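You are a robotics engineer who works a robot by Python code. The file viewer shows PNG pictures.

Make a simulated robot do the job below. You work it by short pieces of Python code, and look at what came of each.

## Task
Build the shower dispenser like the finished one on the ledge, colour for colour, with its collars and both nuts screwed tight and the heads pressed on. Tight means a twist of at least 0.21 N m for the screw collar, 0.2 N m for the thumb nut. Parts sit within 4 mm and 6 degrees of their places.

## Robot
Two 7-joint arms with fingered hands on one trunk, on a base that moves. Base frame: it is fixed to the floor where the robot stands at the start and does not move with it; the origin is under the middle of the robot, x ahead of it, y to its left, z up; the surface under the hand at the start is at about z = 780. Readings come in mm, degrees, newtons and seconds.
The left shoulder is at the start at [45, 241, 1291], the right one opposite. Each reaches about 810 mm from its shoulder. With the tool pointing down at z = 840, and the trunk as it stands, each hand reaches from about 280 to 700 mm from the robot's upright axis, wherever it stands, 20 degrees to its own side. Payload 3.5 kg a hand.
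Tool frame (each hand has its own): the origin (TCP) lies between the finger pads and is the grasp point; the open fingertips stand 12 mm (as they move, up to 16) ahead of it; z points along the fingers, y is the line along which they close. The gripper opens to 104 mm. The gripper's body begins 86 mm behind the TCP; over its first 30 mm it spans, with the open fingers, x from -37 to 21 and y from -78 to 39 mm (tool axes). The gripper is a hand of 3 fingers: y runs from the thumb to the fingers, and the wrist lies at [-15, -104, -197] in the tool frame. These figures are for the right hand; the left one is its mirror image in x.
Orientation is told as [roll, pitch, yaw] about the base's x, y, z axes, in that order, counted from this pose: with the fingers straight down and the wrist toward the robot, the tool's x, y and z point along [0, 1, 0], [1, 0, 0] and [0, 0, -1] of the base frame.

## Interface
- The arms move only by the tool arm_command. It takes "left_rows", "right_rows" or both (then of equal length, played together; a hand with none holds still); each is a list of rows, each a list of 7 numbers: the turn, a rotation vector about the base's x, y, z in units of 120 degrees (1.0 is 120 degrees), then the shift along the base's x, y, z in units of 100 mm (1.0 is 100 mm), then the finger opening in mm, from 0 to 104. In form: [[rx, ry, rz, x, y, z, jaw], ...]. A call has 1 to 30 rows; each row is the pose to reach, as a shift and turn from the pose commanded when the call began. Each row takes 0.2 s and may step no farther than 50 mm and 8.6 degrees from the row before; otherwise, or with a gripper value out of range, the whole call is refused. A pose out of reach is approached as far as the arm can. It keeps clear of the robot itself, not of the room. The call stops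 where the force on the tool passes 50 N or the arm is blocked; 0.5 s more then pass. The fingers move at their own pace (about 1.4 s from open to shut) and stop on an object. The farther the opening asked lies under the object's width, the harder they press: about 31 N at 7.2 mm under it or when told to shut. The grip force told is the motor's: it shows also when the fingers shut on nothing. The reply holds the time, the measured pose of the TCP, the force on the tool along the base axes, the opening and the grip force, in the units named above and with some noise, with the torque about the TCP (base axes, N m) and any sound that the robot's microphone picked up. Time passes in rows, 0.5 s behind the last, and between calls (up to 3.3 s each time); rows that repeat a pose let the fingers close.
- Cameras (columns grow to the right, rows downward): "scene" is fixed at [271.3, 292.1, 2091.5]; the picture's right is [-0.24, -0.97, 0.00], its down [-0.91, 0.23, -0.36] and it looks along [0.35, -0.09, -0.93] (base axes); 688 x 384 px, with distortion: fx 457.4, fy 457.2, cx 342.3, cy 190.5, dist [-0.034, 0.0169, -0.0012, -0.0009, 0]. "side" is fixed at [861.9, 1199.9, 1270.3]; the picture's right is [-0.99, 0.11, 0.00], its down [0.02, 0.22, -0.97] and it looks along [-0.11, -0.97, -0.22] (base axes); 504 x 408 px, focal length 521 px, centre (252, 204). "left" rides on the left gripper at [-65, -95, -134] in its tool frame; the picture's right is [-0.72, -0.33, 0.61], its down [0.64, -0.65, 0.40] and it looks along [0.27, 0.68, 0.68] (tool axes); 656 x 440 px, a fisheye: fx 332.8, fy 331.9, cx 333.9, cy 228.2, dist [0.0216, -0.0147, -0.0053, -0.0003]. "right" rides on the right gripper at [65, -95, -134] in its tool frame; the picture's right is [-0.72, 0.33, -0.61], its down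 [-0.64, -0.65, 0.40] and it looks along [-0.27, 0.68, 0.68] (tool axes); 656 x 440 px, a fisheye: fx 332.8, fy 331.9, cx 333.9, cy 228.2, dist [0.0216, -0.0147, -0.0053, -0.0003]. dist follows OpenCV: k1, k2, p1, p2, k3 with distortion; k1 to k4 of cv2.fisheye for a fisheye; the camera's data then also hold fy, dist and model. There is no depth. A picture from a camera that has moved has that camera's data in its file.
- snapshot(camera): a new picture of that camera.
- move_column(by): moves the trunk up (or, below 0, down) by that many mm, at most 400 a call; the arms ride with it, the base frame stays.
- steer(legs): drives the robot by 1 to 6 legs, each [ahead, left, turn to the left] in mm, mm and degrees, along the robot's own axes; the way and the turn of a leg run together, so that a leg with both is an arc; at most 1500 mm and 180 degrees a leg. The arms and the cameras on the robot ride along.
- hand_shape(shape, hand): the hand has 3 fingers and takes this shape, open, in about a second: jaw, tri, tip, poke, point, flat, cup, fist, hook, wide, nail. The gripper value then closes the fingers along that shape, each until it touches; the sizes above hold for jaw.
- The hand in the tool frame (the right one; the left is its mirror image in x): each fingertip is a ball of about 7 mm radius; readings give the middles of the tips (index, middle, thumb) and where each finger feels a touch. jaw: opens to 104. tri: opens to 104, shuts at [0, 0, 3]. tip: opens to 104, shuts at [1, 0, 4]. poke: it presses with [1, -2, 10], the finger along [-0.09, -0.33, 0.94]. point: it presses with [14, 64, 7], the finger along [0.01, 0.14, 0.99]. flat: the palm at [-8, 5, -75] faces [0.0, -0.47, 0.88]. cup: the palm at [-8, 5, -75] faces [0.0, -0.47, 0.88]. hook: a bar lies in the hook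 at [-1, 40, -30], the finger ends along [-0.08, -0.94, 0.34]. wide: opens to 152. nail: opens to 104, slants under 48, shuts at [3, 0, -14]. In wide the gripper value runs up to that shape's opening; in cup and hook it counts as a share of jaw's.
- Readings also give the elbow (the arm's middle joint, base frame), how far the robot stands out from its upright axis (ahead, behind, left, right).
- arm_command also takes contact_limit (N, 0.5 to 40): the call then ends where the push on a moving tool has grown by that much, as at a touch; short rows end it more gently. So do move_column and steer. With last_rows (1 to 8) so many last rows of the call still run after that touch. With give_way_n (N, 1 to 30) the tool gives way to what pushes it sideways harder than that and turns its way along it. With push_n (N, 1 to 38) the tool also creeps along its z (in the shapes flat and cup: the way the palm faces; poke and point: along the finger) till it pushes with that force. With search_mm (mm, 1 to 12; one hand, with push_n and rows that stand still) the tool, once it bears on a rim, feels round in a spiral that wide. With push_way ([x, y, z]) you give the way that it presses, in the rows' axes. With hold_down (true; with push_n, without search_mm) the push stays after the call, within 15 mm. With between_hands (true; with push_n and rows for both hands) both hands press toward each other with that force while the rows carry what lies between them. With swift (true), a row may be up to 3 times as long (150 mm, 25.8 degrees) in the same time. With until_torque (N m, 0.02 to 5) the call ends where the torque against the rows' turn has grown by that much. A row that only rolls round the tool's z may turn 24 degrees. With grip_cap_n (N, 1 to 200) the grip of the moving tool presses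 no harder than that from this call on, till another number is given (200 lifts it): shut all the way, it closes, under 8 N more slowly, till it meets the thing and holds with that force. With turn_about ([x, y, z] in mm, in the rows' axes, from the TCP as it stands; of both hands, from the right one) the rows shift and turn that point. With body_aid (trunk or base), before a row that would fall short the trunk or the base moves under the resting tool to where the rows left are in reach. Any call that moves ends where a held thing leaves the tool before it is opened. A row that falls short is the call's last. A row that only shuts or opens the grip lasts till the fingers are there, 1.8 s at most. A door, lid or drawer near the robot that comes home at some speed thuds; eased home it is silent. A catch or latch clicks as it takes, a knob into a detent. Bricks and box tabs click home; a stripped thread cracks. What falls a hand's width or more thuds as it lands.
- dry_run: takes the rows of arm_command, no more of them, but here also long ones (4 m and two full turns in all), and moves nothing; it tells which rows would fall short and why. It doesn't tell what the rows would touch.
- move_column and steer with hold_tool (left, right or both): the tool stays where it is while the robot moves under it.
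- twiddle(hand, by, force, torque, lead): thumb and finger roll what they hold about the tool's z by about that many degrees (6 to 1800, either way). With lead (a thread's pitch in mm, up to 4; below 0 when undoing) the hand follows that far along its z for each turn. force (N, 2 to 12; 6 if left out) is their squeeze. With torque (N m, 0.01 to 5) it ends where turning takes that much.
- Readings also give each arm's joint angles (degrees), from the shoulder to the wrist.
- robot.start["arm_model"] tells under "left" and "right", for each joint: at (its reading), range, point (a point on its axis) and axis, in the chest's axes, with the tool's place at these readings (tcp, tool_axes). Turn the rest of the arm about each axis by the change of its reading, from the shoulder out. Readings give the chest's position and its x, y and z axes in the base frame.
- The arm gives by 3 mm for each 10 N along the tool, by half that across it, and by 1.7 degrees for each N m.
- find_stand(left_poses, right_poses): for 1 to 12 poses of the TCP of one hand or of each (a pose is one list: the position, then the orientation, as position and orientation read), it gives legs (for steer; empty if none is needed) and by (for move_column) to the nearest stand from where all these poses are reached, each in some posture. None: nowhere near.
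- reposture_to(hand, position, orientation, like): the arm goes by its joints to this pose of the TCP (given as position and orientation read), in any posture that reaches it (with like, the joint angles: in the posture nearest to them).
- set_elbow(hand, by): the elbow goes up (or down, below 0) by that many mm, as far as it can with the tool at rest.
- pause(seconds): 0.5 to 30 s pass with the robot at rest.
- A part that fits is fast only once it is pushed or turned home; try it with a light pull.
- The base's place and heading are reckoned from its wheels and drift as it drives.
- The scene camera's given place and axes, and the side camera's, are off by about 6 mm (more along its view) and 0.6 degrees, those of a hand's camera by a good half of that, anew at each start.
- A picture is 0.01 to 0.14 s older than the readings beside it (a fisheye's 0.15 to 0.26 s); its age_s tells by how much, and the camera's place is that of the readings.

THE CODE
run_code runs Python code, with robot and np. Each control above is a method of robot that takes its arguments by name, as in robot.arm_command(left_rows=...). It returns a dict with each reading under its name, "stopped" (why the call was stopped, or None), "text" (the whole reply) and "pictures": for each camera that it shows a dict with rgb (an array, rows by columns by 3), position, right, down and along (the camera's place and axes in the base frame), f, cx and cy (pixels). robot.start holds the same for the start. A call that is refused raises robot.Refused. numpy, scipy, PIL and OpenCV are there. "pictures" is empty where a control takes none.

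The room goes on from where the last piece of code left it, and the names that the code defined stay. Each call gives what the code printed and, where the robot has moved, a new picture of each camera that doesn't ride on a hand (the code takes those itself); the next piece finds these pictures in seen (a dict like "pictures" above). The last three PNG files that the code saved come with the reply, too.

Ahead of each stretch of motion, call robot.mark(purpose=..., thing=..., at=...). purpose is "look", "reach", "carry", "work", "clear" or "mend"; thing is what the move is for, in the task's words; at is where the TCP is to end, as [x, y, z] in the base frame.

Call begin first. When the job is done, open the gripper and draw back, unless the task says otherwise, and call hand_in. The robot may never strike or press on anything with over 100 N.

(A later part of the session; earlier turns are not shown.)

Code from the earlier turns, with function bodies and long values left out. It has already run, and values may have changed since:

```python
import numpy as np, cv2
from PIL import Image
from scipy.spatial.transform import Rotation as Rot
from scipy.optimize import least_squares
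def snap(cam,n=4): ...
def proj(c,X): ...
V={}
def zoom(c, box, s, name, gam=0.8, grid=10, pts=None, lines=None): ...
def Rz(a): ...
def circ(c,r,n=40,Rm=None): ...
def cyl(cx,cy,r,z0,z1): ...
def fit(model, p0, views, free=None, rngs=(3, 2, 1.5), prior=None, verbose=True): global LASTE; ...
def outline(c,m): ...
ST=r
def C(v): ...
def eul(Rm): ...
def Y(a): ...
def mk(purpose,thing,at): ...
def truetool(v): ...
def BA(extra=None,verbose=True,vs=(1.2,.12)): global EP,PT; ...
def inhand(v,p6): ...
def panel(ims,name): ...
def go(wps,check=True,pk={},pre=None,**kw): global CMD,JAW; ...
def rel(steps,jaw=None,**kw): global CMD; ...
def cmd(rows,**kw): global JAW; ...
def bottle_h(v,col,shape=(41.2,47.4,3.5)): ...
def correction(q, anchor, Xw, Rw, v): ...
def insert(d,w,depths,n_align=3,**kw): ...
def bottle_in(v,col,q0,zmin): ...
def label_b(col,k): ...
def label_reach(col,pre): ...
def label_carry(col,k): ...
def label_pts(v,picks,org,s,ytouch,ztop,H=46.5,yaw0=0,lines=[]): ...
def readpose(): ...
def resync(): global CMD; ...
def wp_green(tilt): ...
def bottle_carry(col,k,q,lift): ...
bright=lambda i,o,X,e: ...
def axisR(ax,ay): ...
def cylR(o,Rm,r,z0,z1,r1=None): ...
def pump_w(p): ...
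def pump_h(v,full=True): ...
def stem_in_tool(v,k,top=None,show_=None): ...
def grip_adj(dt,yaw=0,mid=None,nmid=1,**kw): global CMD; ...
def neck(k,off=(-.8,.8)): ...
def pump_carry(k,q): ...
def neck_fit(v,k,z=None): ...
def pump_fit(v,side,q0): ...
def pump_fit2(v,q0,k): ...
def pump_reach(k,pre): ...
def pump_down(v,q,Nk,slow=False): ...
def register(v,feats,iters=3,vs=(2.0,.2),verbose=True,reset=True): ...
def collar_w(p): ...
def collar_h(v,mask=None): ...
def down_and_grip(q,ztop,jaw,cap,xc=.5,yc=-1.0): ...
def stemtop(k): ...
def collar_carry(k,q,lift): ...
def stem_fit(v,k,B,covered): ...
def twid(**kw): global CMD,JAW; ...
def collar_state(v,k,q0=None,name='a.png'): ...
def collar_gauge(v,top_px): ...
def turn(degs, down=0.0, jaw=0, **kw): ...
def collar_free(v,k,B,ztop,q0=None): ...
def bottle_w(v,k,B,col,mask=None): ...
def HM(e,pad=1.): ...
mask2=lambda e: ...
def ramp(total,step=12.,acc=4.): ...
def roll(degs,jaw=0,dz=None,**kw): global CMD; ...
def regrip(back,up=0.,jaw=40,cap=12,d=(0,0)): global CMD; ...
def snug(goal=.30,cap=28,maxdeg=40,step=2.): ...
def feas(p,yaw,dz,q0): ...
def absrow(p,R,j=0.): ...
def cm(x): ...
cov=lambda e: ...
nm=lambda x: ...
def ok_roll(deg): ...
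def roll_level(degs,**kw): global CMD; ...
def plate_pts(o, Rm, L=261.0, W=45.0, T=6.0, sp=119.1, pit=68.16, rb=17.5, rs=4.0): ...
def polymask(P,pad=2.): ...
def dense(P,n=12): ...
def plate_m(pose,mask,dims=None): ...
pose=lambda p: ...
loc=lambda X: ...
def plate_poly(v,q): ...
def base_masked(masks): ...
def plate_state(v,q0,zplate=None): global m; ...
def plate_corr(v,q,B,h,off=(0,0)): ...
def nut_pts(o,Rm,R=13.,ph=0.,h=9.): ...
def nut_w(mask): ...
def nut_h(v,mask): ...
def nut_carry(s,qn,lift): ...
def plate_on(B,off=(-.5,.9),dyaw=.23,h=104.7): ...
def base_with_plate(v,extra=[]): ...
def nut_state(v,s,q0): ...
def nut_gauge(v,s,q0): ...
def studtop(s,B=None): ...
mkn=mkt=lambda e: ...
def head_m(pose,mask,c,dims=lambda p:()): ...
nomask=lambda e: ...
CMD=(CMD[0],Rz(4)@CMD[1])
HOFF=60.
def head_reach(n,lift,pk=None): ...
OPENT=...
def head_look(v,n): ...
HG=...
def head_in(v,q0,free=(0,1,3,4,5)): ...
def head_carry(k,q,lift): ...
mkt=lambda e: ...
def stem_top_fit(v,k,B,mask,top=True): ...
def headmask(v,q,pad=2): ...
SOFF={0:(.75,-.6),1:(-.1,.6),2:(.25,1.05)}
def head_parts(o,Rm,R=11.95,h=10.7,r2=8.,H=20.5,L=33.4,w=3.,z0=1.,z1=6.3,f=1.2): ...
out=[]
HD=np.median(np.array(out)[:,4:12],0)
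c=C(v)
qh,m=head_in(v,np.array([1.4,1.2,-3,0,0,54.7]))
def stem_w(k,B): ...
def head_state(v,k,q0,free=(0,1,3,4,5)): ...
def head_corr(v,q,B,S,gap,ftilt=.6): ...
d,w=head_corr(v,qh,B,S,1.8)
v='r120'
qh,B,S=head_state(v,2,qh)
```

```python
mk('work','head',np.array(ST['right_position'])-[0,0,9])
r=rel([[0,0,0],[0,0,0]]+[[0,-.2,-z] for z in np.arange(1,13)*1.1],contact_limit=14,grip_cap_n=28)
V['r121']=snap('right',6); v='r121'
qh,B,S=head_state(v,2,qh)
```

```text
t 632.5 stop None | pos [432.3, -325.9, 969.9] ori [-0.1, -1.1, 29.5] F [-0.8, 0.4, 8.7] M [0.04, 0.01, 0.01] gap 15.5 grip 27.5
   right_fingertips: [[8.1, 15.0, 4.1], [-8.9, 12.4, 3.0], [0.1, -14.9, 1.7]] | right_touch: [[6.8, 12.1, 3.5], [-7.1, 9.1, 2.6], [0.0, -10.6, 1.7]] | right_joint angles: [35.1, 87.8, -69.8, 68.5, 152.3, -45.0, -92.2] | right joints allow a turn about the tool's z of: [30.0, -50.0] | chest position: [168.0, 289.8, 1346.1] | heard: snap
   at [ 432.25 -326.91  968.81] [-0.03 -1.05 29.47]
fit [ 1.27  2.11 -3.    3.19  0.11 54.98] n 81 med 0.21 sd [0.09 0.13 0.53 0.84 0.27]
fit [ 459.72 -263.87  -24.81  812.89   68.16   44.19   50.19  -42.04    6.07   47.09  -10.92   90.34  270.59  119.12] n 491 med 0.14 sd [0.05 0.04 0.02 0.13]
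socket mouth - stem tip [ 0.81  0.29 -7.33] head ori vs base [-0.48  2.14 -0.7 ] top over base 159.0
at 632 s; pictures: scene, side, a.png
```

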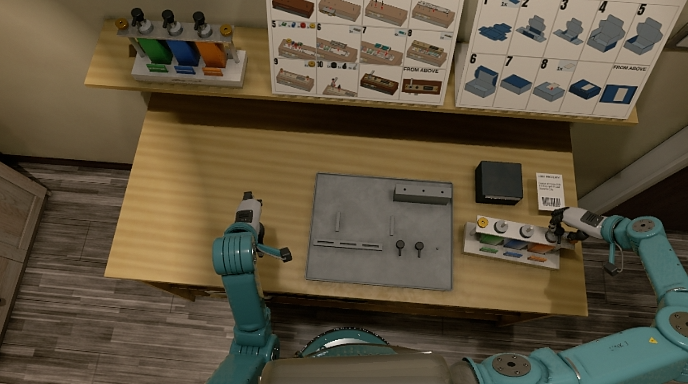

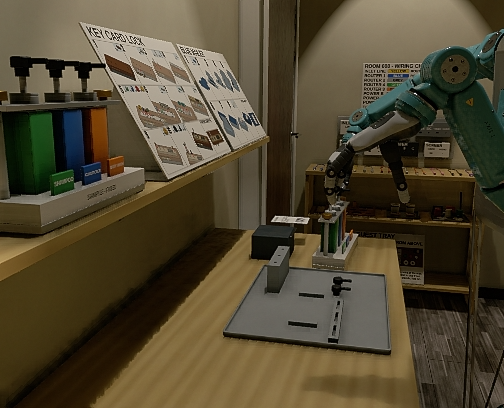

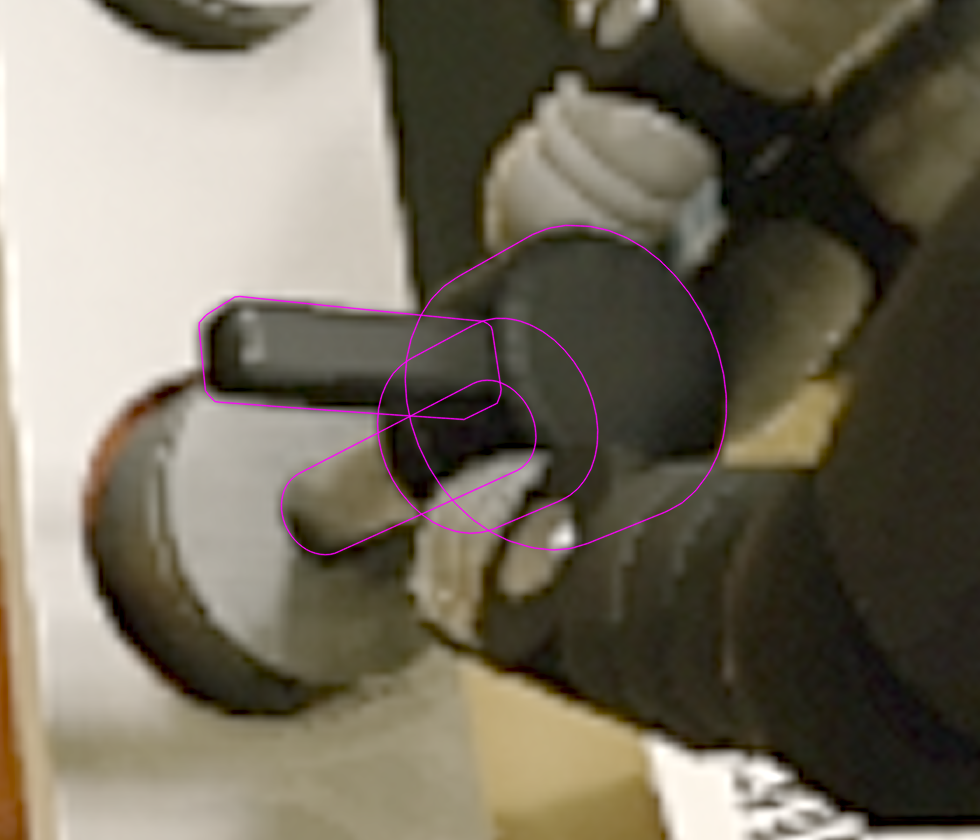

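```python
V['s121']=snap('side',12); V['l121']=snap('left',8); V['c121']=snap('scene',6)
cs=C('s121'); cl=C('l121')
zoom(cs,(0,45,125,115),11,'a.png',gam=.7)
print(ST['left_position'])
Image.fromarray(np.clip(cl['rgb'],0,255).astype(np.uint8)).resize((1312,880),Image.BICUBIC).save('b.png')
print([k for k in V if k.startswith('l')])
```

```text
[588.9, 398.9, 1099.4]
['left0', 'left1', 'l2', 'l2b', 'l10', 'l16', 'l26', 'l87', 'l121']
at 632 s; pictures: a.png, b.png
```

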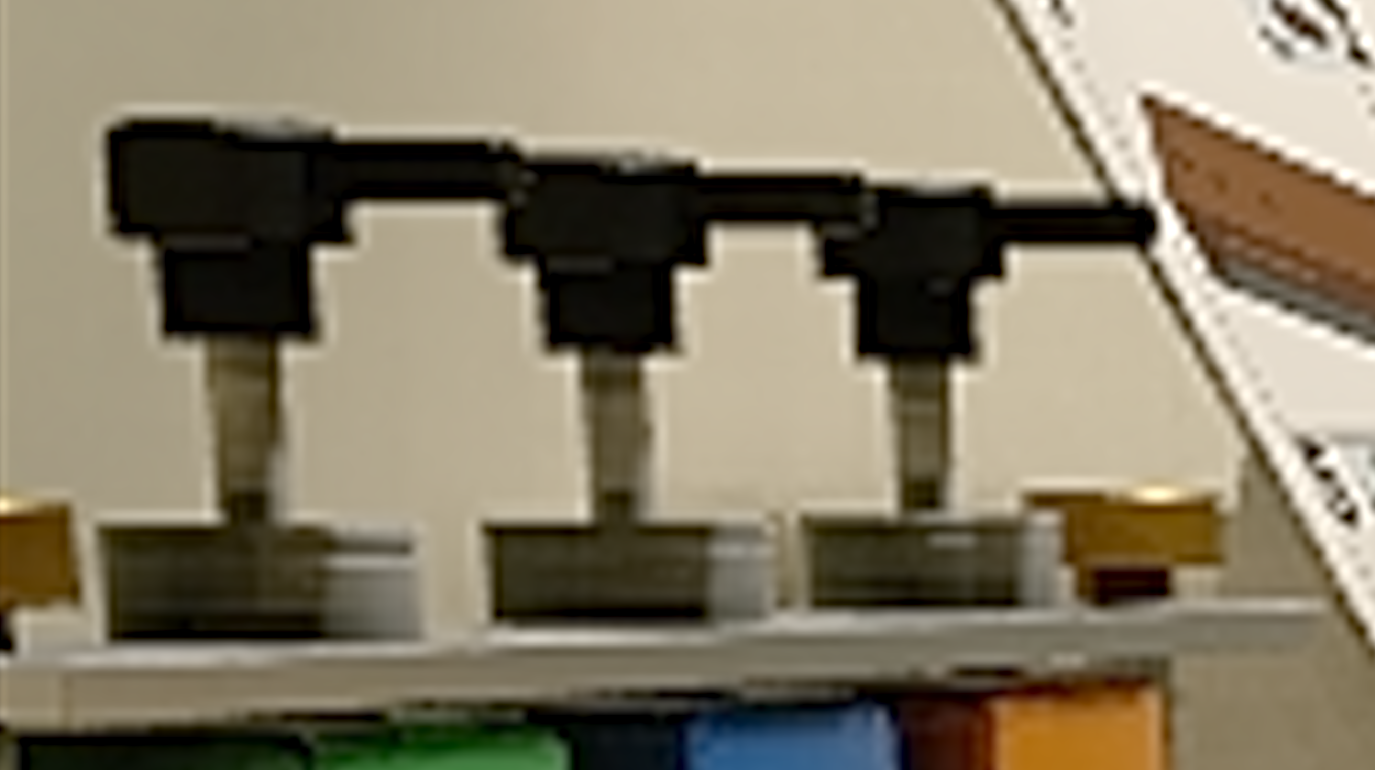

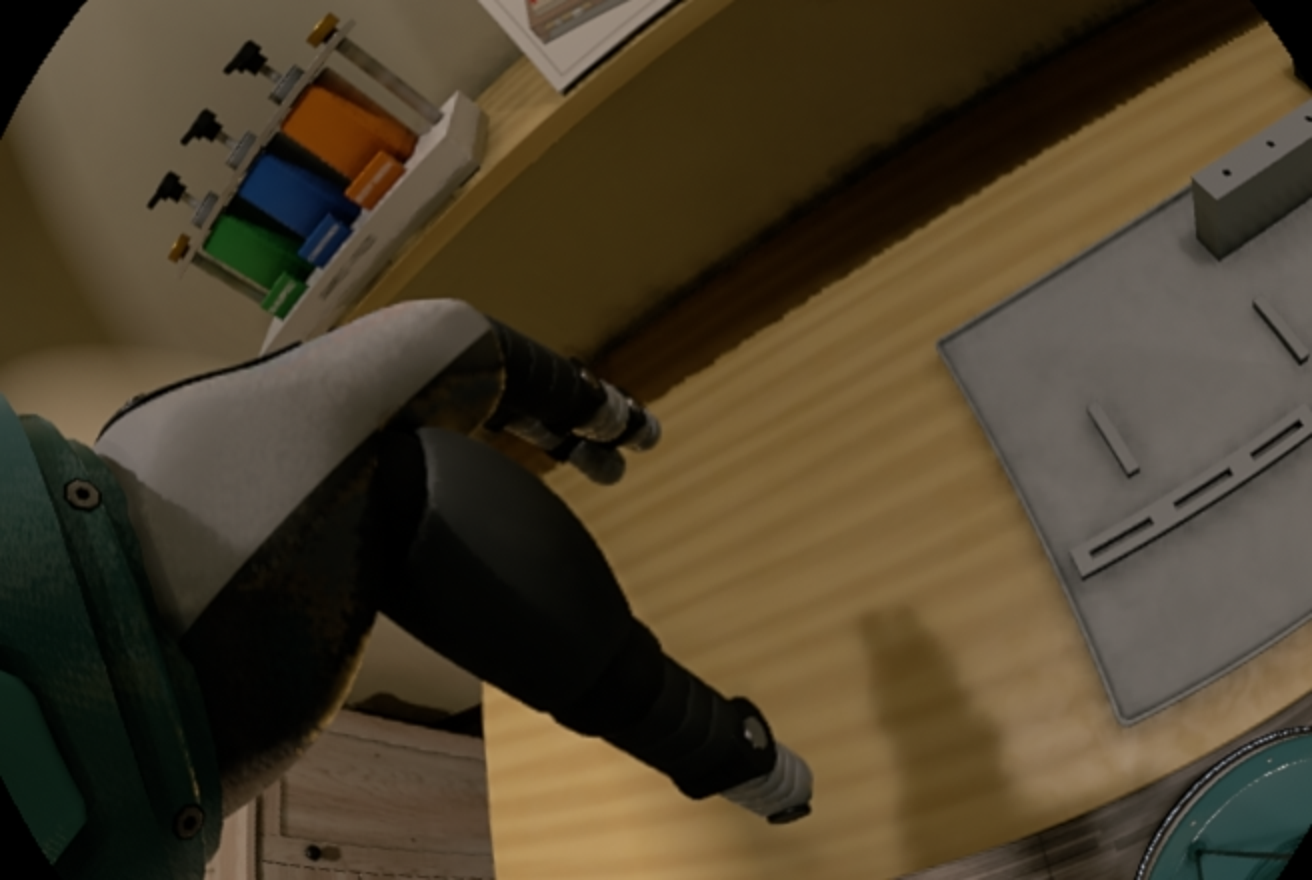

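```python
px=lambda a,b:np.array([a,b])/11+[0,45]
obs=[px(260,524),px(630,522),px(932,515)]
def f(x):
    return np.concatenate([proj(cs,Rz(x[3])@np.array([0,(1-k)*68.16,0])+x[:3])[0]-obs[k] for k in range(3)]+[[(np.ptp(proj(cs,circ(Rz(x[3])@np.array([0,68.16,0])+x[:3],16))[:,0])-29.1)*.5]])
s=least_squares(f,[1050,600,1260,-18]); print(s.x,s.fun.round(2))
def sample_m(p):
    M=[]
    for k in range(3):
        o=Rz(p[3])@np.array([0,(1-k)*68.16,0])+p[:3]; top=o+[0,0,p[4]]
        a,b,n=head_parts(top,Y(p[3]+p[7]),12.06,p[6],8,p[5],33.8,3.2,1,6.6)
        sky=lambda i,o_,X,e:(o_.sum(1)>i.sum(1)+60)
        M+=[(a,'hull',sky),(b,'hull',sky),(n,'hull',sky),(cyl(o[0],o[1],16,o[2]-11,o[2]),'hull',(lambda z:lambda i,o_,X,e:X[:,2]>z-8)(o[2]))]
    return M
p=fit(sample_m,np.r_[s.x,42,22.5,12.3,0],[cs],rngs=(2.5,1.5,1.2))
print('sample: head top over collar %.1f, head height %.1f, gap %.1f, nozzle turn %.1f'%(p[4],p[5],p[4]-p[5],p[7]))
zoom(cs,(0,45,125,115),11,'a.png',gam=.7,lines=[outline(cs,x) for x in sample_m(p)])
```

```text
[1041.66  470.24 1260.17  -19.3 ] [ 0.07  0.03 -0.14 -0.17  0.08  0.15  0.03]
fit [1044.63  460.76 1259.83  -19.69   41.99   22.07   11.7     2.57] n 265 med 0.12 sd [0.99 3.79 0.1  0.22 0.26 0.19 0.19 1.52]
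sample: head top over collar 42.0, head height 22.1, gap 19.9, nozzle turn 2.6
at 632 s; pictures: a.png
```

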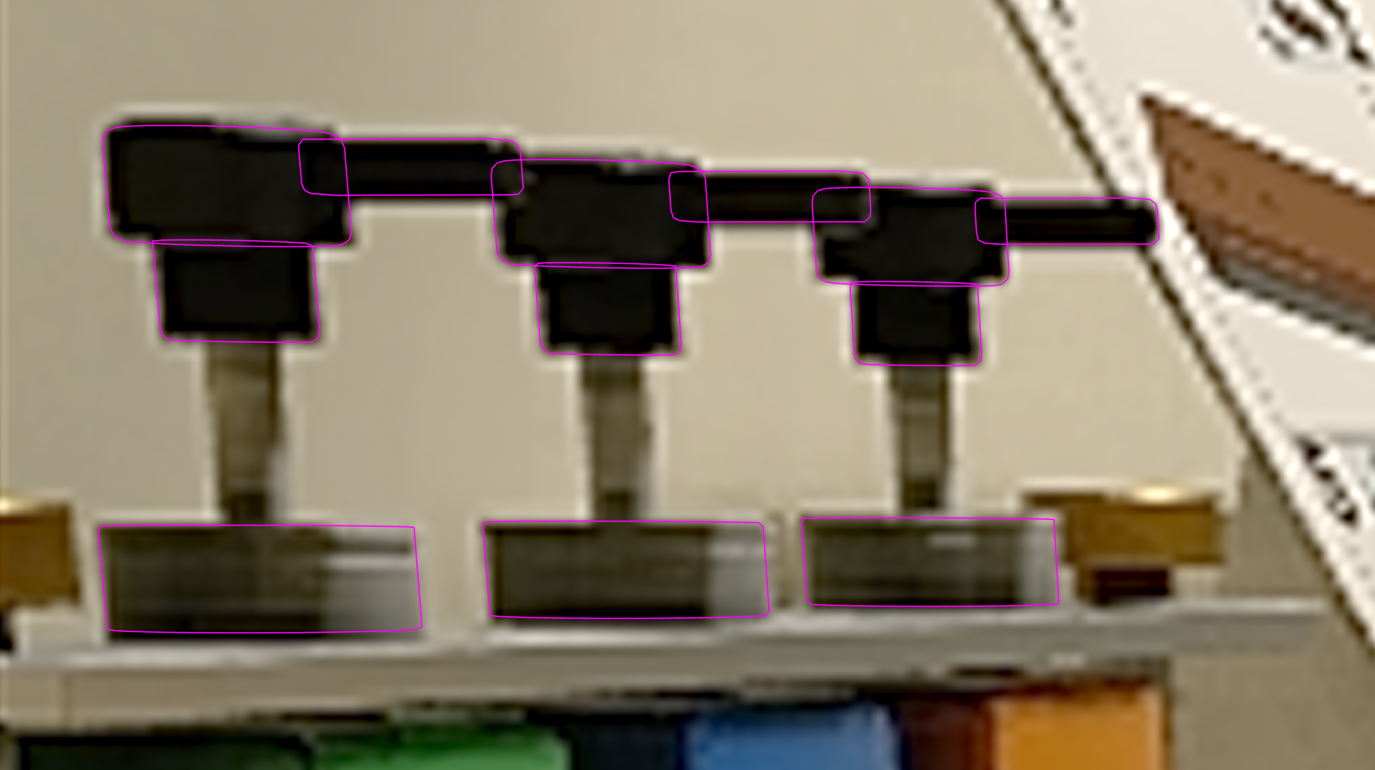

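```python
def head_gauge(v,k,h0=159.,maskf=None):
    c=C(v); q=qh; B,bm=base_with_plate(v,[headmask(v,q)]); S=stem_w(k,B)
    pose=lambda p:(np.array([S[0]+p[0],S[1]+p[1],B[3]+p[2]]),Rot.from_rotvec(np.radians([p[4],p[5],0])).as_matrix()@Y(B[2]+p[3]))
    m=head_m(pose,maskf or polymask(HG,2),c,lambda p:HD)
    p=fit(m,[0,0,h0,0,0,0],[v],rngs=(4,3,2,1.2),prior=lambda p:np.r_[p[:2]*3,p[4:6]*1.5])
    return p,zoom(c,(240,230,380,350),5,None,gam=.5,lines=[outline(c,x) for x in m(p)])
p1,im1=head_gauge('r121',2)
r=rel([[0,0,-z] for z in np.arange(1,8)*.8],contact_limit=10.5)
V['r122']=snap('right',6)
p2,im2=head_gauge('r122',2); panel([im1,im2],'a.png')
```

```text
fit [ 459.72 -263.87  -24.81  812.89   68.16   44.19   50.19  -42.04    6.07   47.09  -10.92   90.34  270.59  119.12] n 491 med 0.14 sd [0.05 0.04 0.02 0.13]
fit [  0.1    0.04 160.88  -0.68   0.21   2.65] n 86 med 0.24 sd [0.24 0.08 0.32 0.25 0.58 0.47]
t 634.7 stop stopped in row 7 (right hand): the force on the tool changed by as much as was asked; the commanded pose now lies on the row's line, as far along as the tool got | pos [433.1, -327.5, 969.9] ori [-0.4, -1.3, 29.3] F [-0.6, -0.4, 3.9] M [0.08, 0.0, -0.02] gap 14.5 grip 27.6
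   right_fingertips: [[9.6, 16.4, 4.2], [-10.2, 9.8, 2.6], [1.6, -14.2, 2.3]] | right_touch: [[9.0, 12.7, 3.9], [-7.0, 8.5, 1.6], [1.3, -9.9, 2.6]] | right_joint angles: [34.8, 87.9, -69.7, 68.4, 152.7, -44.7, -92.6] | right joints allow a turn about the tool's z of: [30.0, -50.0] | chest position: [168.0, 289.5, 1346.0]
   at [ 432.57 -328.46  969.31] [-0.31 -1.22 29.29]
fit [ 460.48 -264.69  -24.86  815.93   68.16   44.19   50.19  -42.04    6.07   47.09  -10.92   90.34  270.59  119.12] n 493 med 0.14 sd [0.05 0.05 0.02 0.14]
fit [  0.06   0.75 157.78   1.02   0.06   2.12] n 79 med 0.19 sd [0.18 0.07 0.26 0.22 0.28 0.34]
at 635 s; pictures: scene, side, a.png
```

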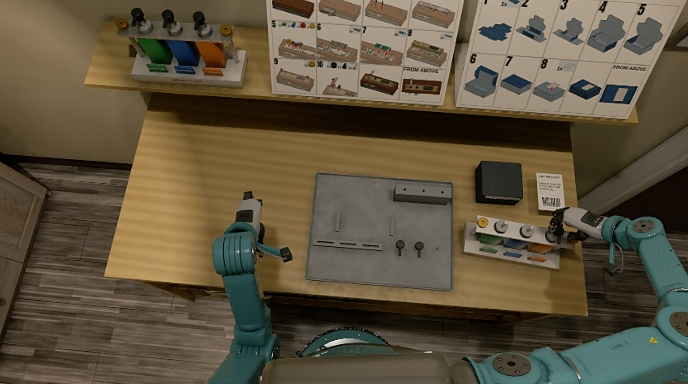

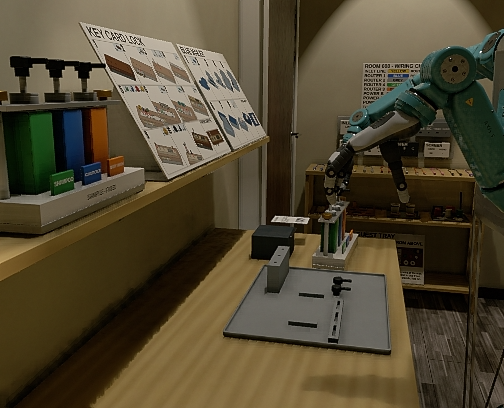

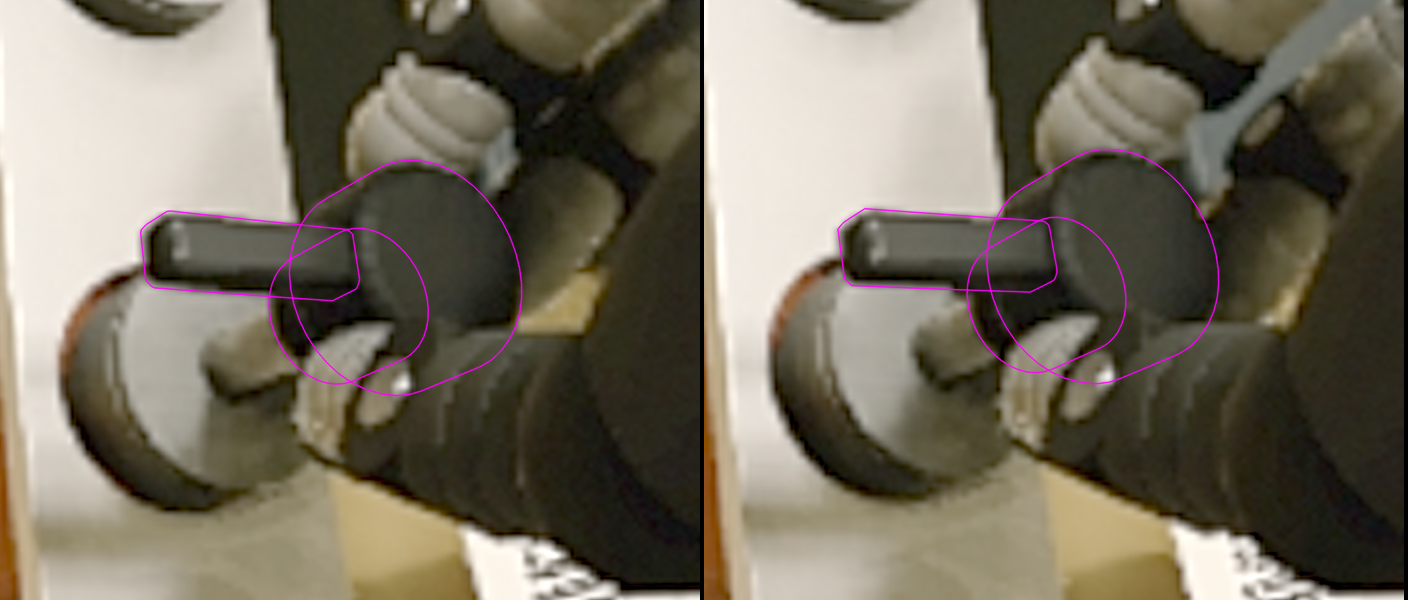

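```python
resync(); mk('clear','head',CMD[0]+[0,0,35])
r=cmd([[0.,0,0,0,0,0,36.]])
V['r123']=snap('right',6)
p3,im3=head_gauge('r123',2,157.8,polymask(OPENT,6)); Image.fromarray(im3).save('b.png')
for n in ('h1','h2','h3'): PT[n][2]=807.5
def head_look(v,n):
    V[v]=snap('right',6); c=C(v); tp_,tR=truetool(v); zt=tp_[2]-((tp_[2]+ST['right_position'][2])/2-807.5)
    m=head_m(lambda p:(p[:3],Y(p[3])),polymask(OPENT,6),c,lambda p:HD)
    p=fit(m,[*PT[n][:2],zt,-18.5],[v],free=[0,1,3],rngs=(6,4,3,2,1.2)); p2=fit(m,p,[v],rngs=(2,1.2),prior=lambda x:[(x[2]-zt)*1.5])
    q=(p2[:3]-tp_)@tR; print('head top in tool',q,'nozzle offset',eul(tR)[2]-p2[3])
    zoom(c,(200,200,420,400),5,'a.png',gam=.6,lines=[outline(c,x) for x in m(p2)]); return q
def head_reach(n,lift,pk=None):
    X=PT[n]; tp=np.r_[X[:2],827.]; R=Y(-18.5+HOFF); mk('reach','head',tp-[0,0,22])
    return go(lift+[(tp+[-2,-14,160],R,36),(tp+[0,0,45],R,36),(tp,R,36)],pk=pk or dict(v=40,w=8,acc=11,blend=[18]+[60]*(len(lift)-1)+[60,20],hold=2))
r=head_reach('h2',[(CMD[0]+[0,0,36],Y(31),36)])
if r is not None: q=head_look('r124','h2')
```

```text
t 636.6 stop None | pos [433.1, -327.7, 969.4] ori [-0.3, -1.3, 29.5] F [0.1, 0.4, -0.4] M [0.0, -0.02, -0.02] gap 34.1 grip 0.0
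   right_mean force: [-0.13, 0.12, 0.56] | right_fingertips: [[9.1, 24.0, 4.0], [-8.7, 24.5, 4.2], [0.3, -26.1, 3.2]] | right_joint angles: [34.8, 87.9, -69.6, 68.5, 152.6, -44.8, -92.6] | right joints allow a turn about the tool's z of: [30.0, -50.0] | chest position: [168.6, 290.5, 1346.1]
fit [ 460.55 -264.27  -24.86  815.57   68.16   44.19   50.19  -42.04    6.07   47.09  -10.92   90.34  270.59  119.12] n 488 med 0.14 sd [0.05 0.04 0.02 0.13]
fit [  0.05   1.06 157.84   1.91  -2.12   2.49] n 102 med 0.17 sd [0.15 0.1  0.23 0.23 0.71 0.42]
t 640.4 stop None | pos [515.2, -1.0, 824.5] ori [0.1, 0.2, 41.8] F [0.9, 0.9, -0.7] M [0.01, 0.01, -0.02] gap 34.1 grip 0.0
   right_mean force: [0.01, 0.11, -0.13] | right_fingertips: [[9.1, 24.0, 4.0], [-7.4, 24.6, 4.0], [0.3, -26.1, 3.2]] | right_joint angles: [32.3, 54.7, -71.3, 90.4, 66.5, -23.4, -17.7] | right joints allow a turn about the tool's z of: [0.0, 0.0] | chest position: [167.7, 288.6, 1346.3]
   at [515.87  -3.56 824.96] [ 0.05  0.17 41.82] err [-0.02  0.17 -2.04] 18 rows
fit [517.44  -5.03 807.73 -18.38] n 71 med 0.21 sd [0.09 0.13 0.32]
fit [517.53  -5.01 807.63 -18.36] n 72 med 0.21 sd [0.21 0.14 0.27 0.32]
head top in tool [-2.2   0.33 17.33] nozzle offset 60.18720752883567
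at 640 s; pictures: scene, side, b.png, a.png
```

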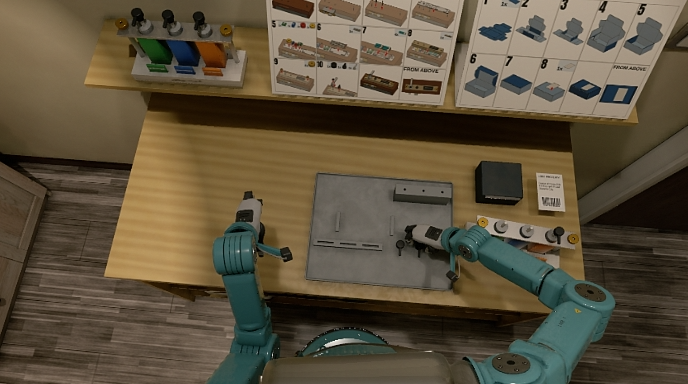

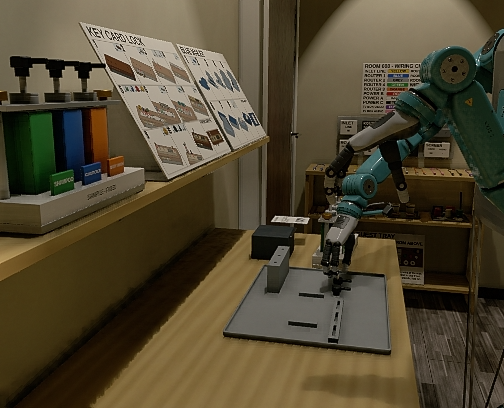

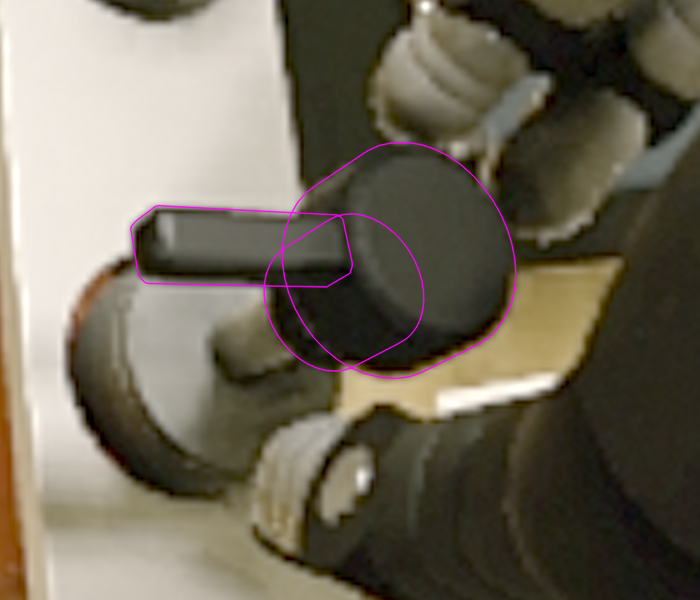

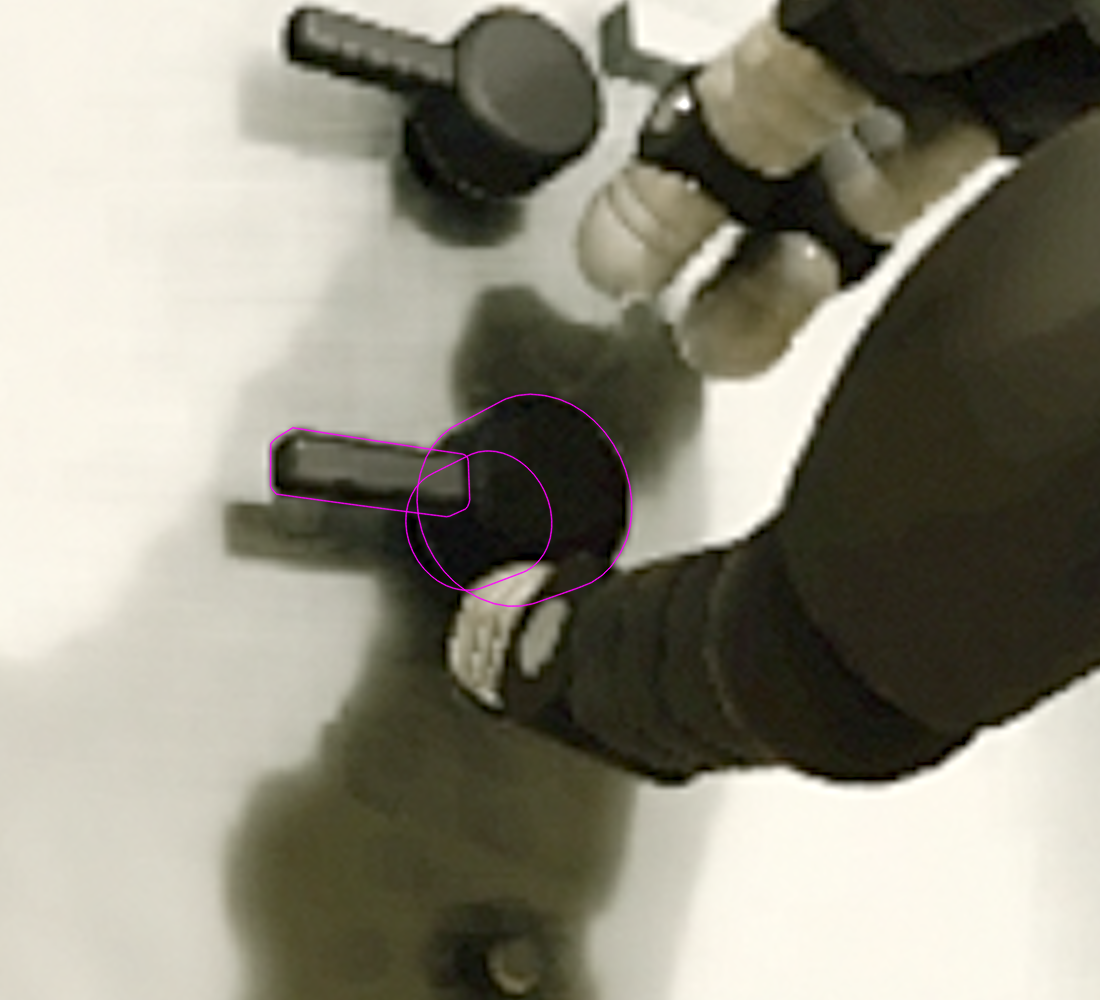

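```python
import inspect
r=down_and_grip(q,-2.8,33,14,xc=.5,yc=1.2)
print(r['text'])
```

```text
t 641.9 stop None | pos [516.9, -3.2, 805.1] ori [0.1, 0.2, 41.8] F [1.0, -0.4, 0.1] M [-0.03, -0.02, -0.03] gap 31.2 grip 0.1
   right_fingertips: [[8.4, 23.0, 3.8], [-8.4, 24.1, 4.3], [-0.6, -23.9, 3.5]] | right_joint angles: [32.2, 52.3, -72.7, 85.2, 71.0, -21.0, -23.3] | right joints allow a turn about the tool's z of: [0.0, 0.0] | chest position: [167.7, 288.6, 1346.3]
   at [516.88  -4.55 804.76] [ 0.06  0.22 41.71]
t 643.0 stop None | pos [516.9, -3.2, 804.9] ori [0.1, 0.2, 41.8] F [0.4, -0.1, -0.3] M [-0.03, -0.01, -0.02] gap 15.1 grip 10.1
   right_mean force: [0.07, -0.21, 0.44] | right_fingertips: [[8.6, 13.7, 3.8], [-9.1, 14.0, 3.9], [-0.9, -17.2, 3.2]] | right_touch: [[6.8, 9.4, 4.2], [-4.7, 9.9, 3.7], [0.2, -12.3, 3.4]] | right_joint angles: [32.2, 52.3, -72.7, 85.2, 71.0, -21.0, -23.4] | right joints allow a turn about the tool's z of: [0.0, 0.0] | chest position: [167.8, 288.6, 1346.3]
time: 643.0
left_position: [589.4, 398.8, 1100.4]
left_orientation: [0.0, 0.0, -6.1]
left_force: [-0.2, -0.1, -0.2]
left_mean force: [-0.23, -0.04, 0.27]
left_moment: [0.01, -0.01, 0.0]
left_finger_gap: 103.5
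left_gripper_force: 0.0
left_shape: jaw
left_fingertips: [[-6.7, 58.1, 2.5], [11.6, 59.0, 4.4], [-0.3, -59.6, 1.6]]
left_joint angles: [20.5, -9.3, -11.2, 130.6, -13.4, -112.8, 2.5]
left_elbow: [325.1, 459.6, 1070.1]
right_position: [516.9, -3.2, 804.9]
right_orientation: [0.1, 0.2, 41.8]
right_force: [0.4, -0.1, -0.3]
right_mean force: [0.07, -0.21, 0.44]
right_moment: [-0.03, -0.01, -0.02]
right_finger_gap: 15.1
right_gripper_force: 10.1
right_shape: tri
right_fingertips: [[8.6, 13.7, 3.8], [-9.1, 14.0, 3.9], [-0.9, -17.2, 3.2]]
right_touch: [[6.8, 9.4, 4.2], [-4.7, 9.9, 3.7], [0.2, -12.3, 3.4]]
right_joint angles: [32.2, 52.3, -72.7, 85.2, 71.0, -21.0, -23.4]
right_elbow: [246.1, -184.1, 1168.4]
right joints allow a turn about the tool's z of: [0.0, 0.0]
trunk travel left (down, up): [-440.0, 314.0]
robot x, y, heading: [150.5, 294.2, -6.4]
stands out: [498.0, 240.0, 301.0, 532.0]
chest position: [167.8, 288.6, 1346.3]
chest axes: [[0.9935, -0.1055, -0.0432], [0.1055, 0.9944, 0.0], [0.0429, -0.0045, 0.9991]]
at 643 s; pictures: scene, side
```

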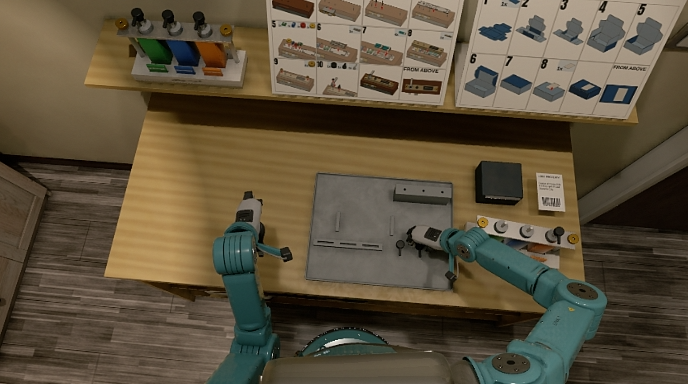

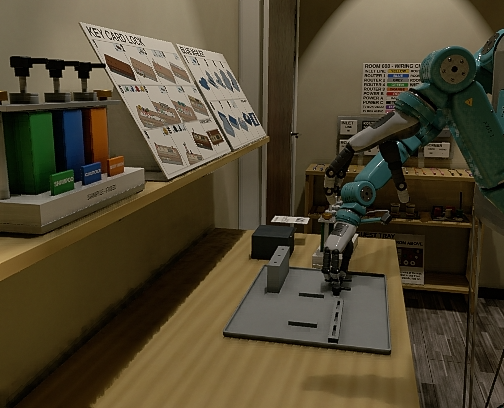

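```python
V['r125']=snap('right',6)
qq,m=head_in('r125',np.array([1.4,1.2,-3,0,0,56.]))
print(qq)
zoom(C('r125'),(240,230,380,350),7,'a.png',gam=.5,lines=[outline(C('r125'),x) for x in m(qq)])
```

```text
fit [ 0.56 -0.79 -3.   -0.16  2.84 56.85] n 72 med 0.22 sd [0.11 0.18 0.74 1.18 0.29]
[ 0.56 -0.79 -3.   -0.16  2.84 56.85]
at 643 s; pictures: a.png
```

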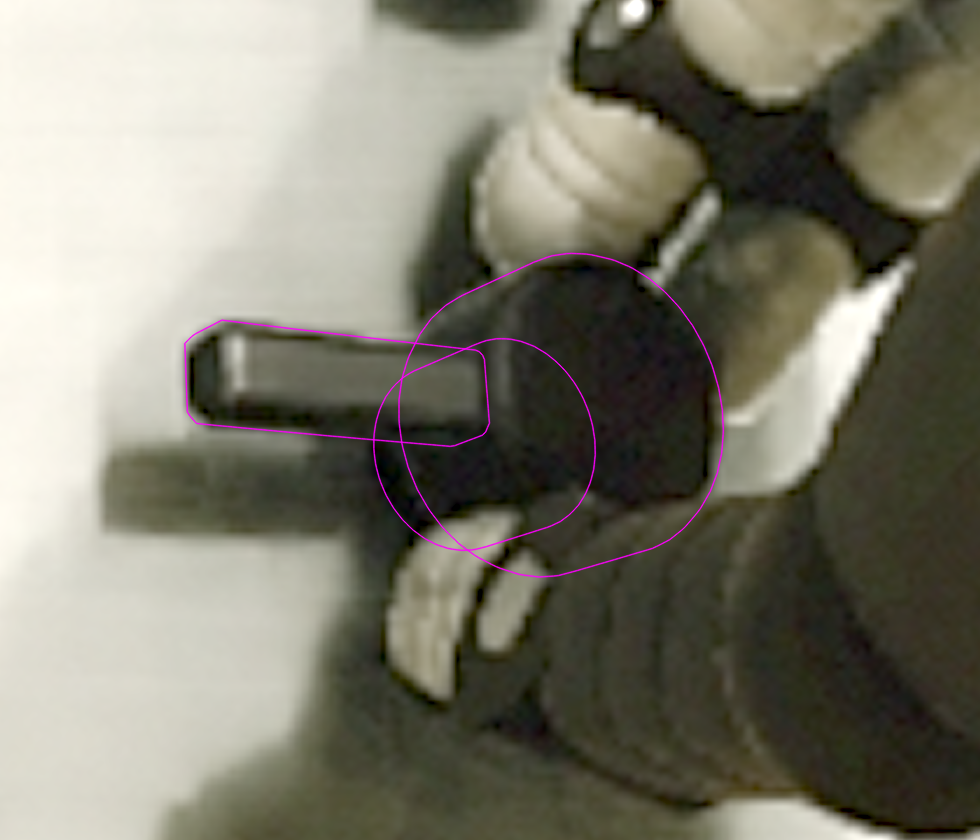

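```python
q0=np.array([0.9,0.0,-3,0,0,56.])
r=head_carry(1,q0,[(np.r_[CMD[0][:2]+[0,3],1012.],Y(39),0)])
V['r126']=snap('right',6)
qh,B,S=head_state('r126',1,q0); print(qh,B,S)
d,w=head_corr('r126',qh,B,S,1.8); print(d,w)
```

```text
t 647.2 stop None | pos [461.7, -262.4, 979.8] ori [0.1, 0.3, 31.3] F [0.3, 0.1, 0.7] M [-0.03, -0.03, 0.0] gap 12.6 grip 10.3
   right_mean force: [0.23, -0.01, 0.72] | right_fingertips: [[8.8, 14.5, 4.4], [-8.6, 12.7, 3.3], [0.2, -16.6, 3.8]] | right_touch: [[7.1, 10.6, 5.5], [-4.4, 9.5, 4.3], [-0.2, -12.2, 3.6]] | right_joint angles: [33.8, 89.4, -64.2, 84.5, 136.2, -37.0, -73.9] | right joints allow a turn about the tool's z of: [20.0, -130.0] | chest position: [167.7, 288.7, 1346.7]
   at [ 460.   -264.03  979.64] [ 0.16  0.23 31.36] err [-0.89  1.57 -2.46] 20 rows
fit [ 1.3  -0.3  -3.   -0.39 -0.56 52.59] n 89 med 0.16 sd [0.13 0.14 0.5  1.03 0.28]
fit [ 460.09 -264.95  -24.76  815.83   68.16   44.19   50.19  -42.04    6.07   47.09  -10.92   90.34  270.59  119.12] n 435 med 0.14 sd [0.09 0.07 0.03 0.24]
socket mouth - stem tip [-1.12  1.1   0.51] head ori vs base [-0.4  -0.31  3.53] top over base 166.8
[ 1.3  -0.3  -3.   -0.39 -0.56 52.59] [ 460.09 -264.95  -24.76  815.83   68.16   44.19   50.19  -42.04    6.07   47.09  -10.92   90.34  270.59  119.12] [ 460.25 -264.37  960.13]
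[ 1.11 -1.32  1.28] [ 0.49  0.13 -3.53]
at 647 s; pictures: scene, side, a.png
```

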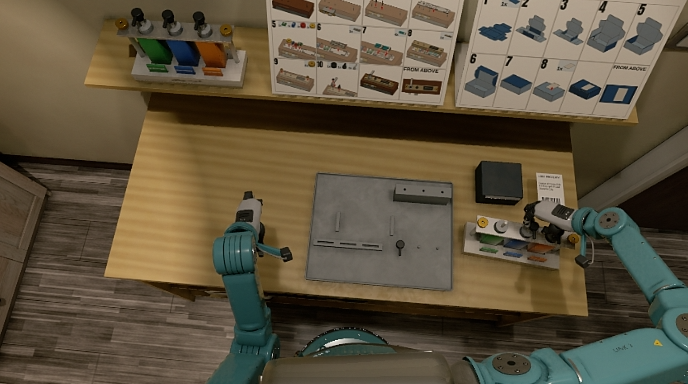

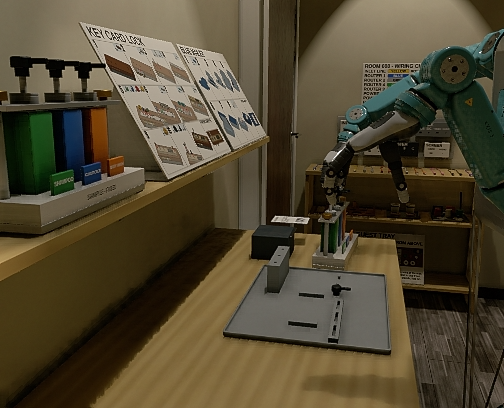

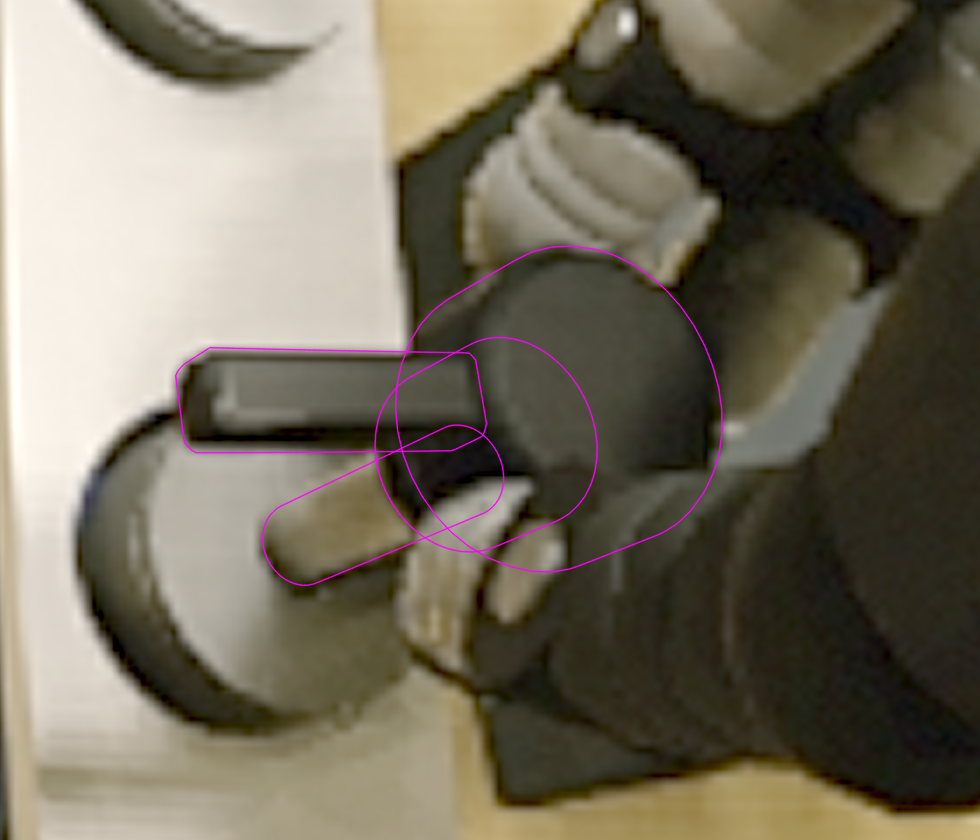

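```python
d[2]=0.8
r=rel([np.r_[d[:2]*a,d[2]*b,w*a] for a,b in ((.5,.8),(.9,1),(1,1),(1,1),(1,1))],contact_limit=2.5)
V['r127']=snap('right',6)
qh,B,S=head_state('r127',1,qh); print(qh,B[:4],S)
d,w=head_corr('r127',qh,B,S,1.8); print(d,w)
```

```text
t 648.4 stop None | pos [461.3, -264.5, 981.4] ori [0.5, 0.0, 27.8] F [0.2, -0.3, 0.6] M [0.01, -0.01, -0.02] gap 12.5 grip 9.8
   right_mean force: [-0.05, -0.19, 0.34] | right_fingertips: [[8.8, 14.5, 4.4], [-8.8, 14.7, 4.1], [0.2, -16.6, 3.8]] | right_touch: [[7.2, 10.5, 5.5], [-4.8, 10.4, 3.4], [0.4, -11.3, 3.1]] | right_joint angles: [33.4, 90.2, -64.4, 85.6, 136.2, -34.4, -70.7] | right joints allow a turn about the tool's z of: [10.0, -130.0] | chest position: [167.7, 288.6, 1346.7]
   at [ 461.19 -265.63  979.46] [ 0.51 -0.08 27.91]
fit [ 1.42 -0.31 -3.    0.25 -0.43 52.31] n 94 med 0.17 sd [0.09 0.12 0.44 0.83 0.23]
fit [ 460.49 -264.8   -24.83  814.88   68.16   44.19   50.19  -42.04    6.07   47.09  -10.92   90.34  270.59  119.12] n 431 med 0.14 sd [0.08 0.06 0.03 0.23]
socket mouth - stem tip [-0.54 -0.3   1.3 ] head ori vs base [-0.1   0.38  0.42] top over base 167.6
[ 1.42 -0.31 -3.    0.25 -0.43 52.31] [ 460.49 -264.8   -24.83  814.88] [ 460.65 -264.21  959.18]
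[0.4  0.32 0.51] [-0.07 -0.39 -0.42]
at 648 s; pictures: scene, side, a.png
```

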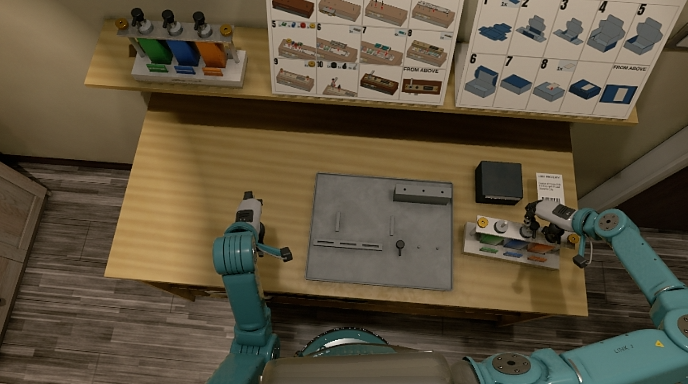

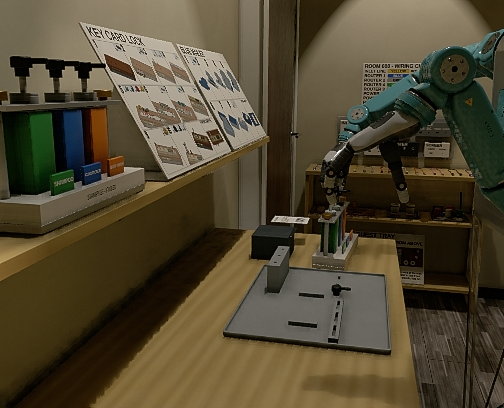

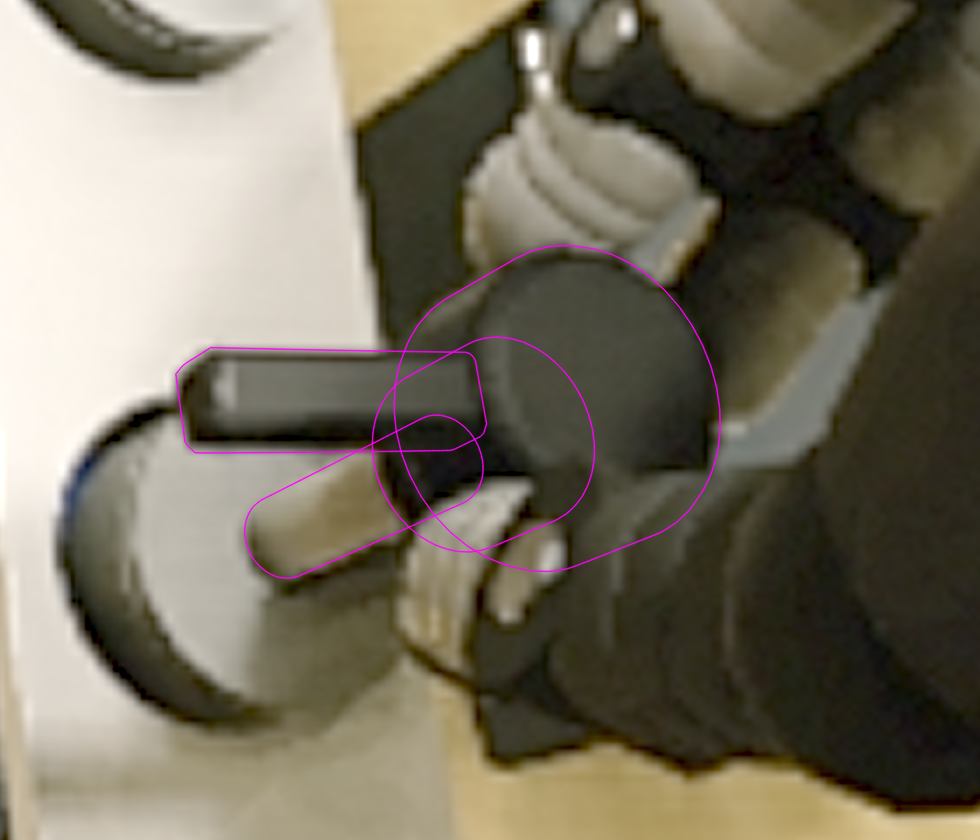

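```python
dd=np.r_[d[:2]*.7,0]; 
r=insert(dd,w*np.array([.3,.3,.5]),[1,2,3,4,5,6,7,8],n_align=1,contact_limit=3)
V['r128']=snap('right',6)
qh,B,S=head_state('r128',1,qh); print(qh,B[:4],S)
```

```text
t 650.3 stop stopped in row 7 (right hand): the force on the tool changed by as much as was asked; the commanded pose now lies on the row's line, as far along as the tool got | pos [461.0, -263.4, 978.7] ori [0.5, 0.0, 27.8] F [0.1, 0.9, 1.5] M [0.03, 0.02, -0.02] gap 13.3 grip 14.4
   right_fingertips: [[8.8, 14.5, 4.4], [-9.0, 13.0, 2.4], [-0.6, -15.7, 3.5]] | right_touch: [[7.1, 10.2, 4.0], [-5.4, 10.3, 2.9], [0.1, -10.3, 3.2]] | right_joint angles: [33.2, 89.8, -64.5, 85.3, 136.2, -34.3, -70.9] | right joints allow a turn about the tool's z of: [10.0, -130.0] | chest position: [167.6, 288.8, 1346.7]
   at [ 460.35 -264.31  978.47] [ 0.49 -0.01 27.88]
fit [ 1.19  0.8  -3.    4.14 -1.91 51.04] n 89 med 0.15 sd [0.1  0.14 0.51 1.12 0.24]
fit [ 459.51 -264.05  -24.82  816.23   68.16   44.19   50.19  -42.04    6.07   47.09  -10.92   90.34  270.59  119.12] n 447 med 0.14 sd [0.08 0.07 0.03 0.23]
socket mouth - stem tip [-0.75 -0.04 -0.99] head ori vs base [-3.08  3.19  1.57] top over base 165.2
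[ 1.19  0.8  -3.    4.14 -1.91 51.04] [ 459.51 -264.05  -24.82  816.23] [ 459.67 -263.47  960.53]
at 650 s; pictures: scene, side, a.png
```

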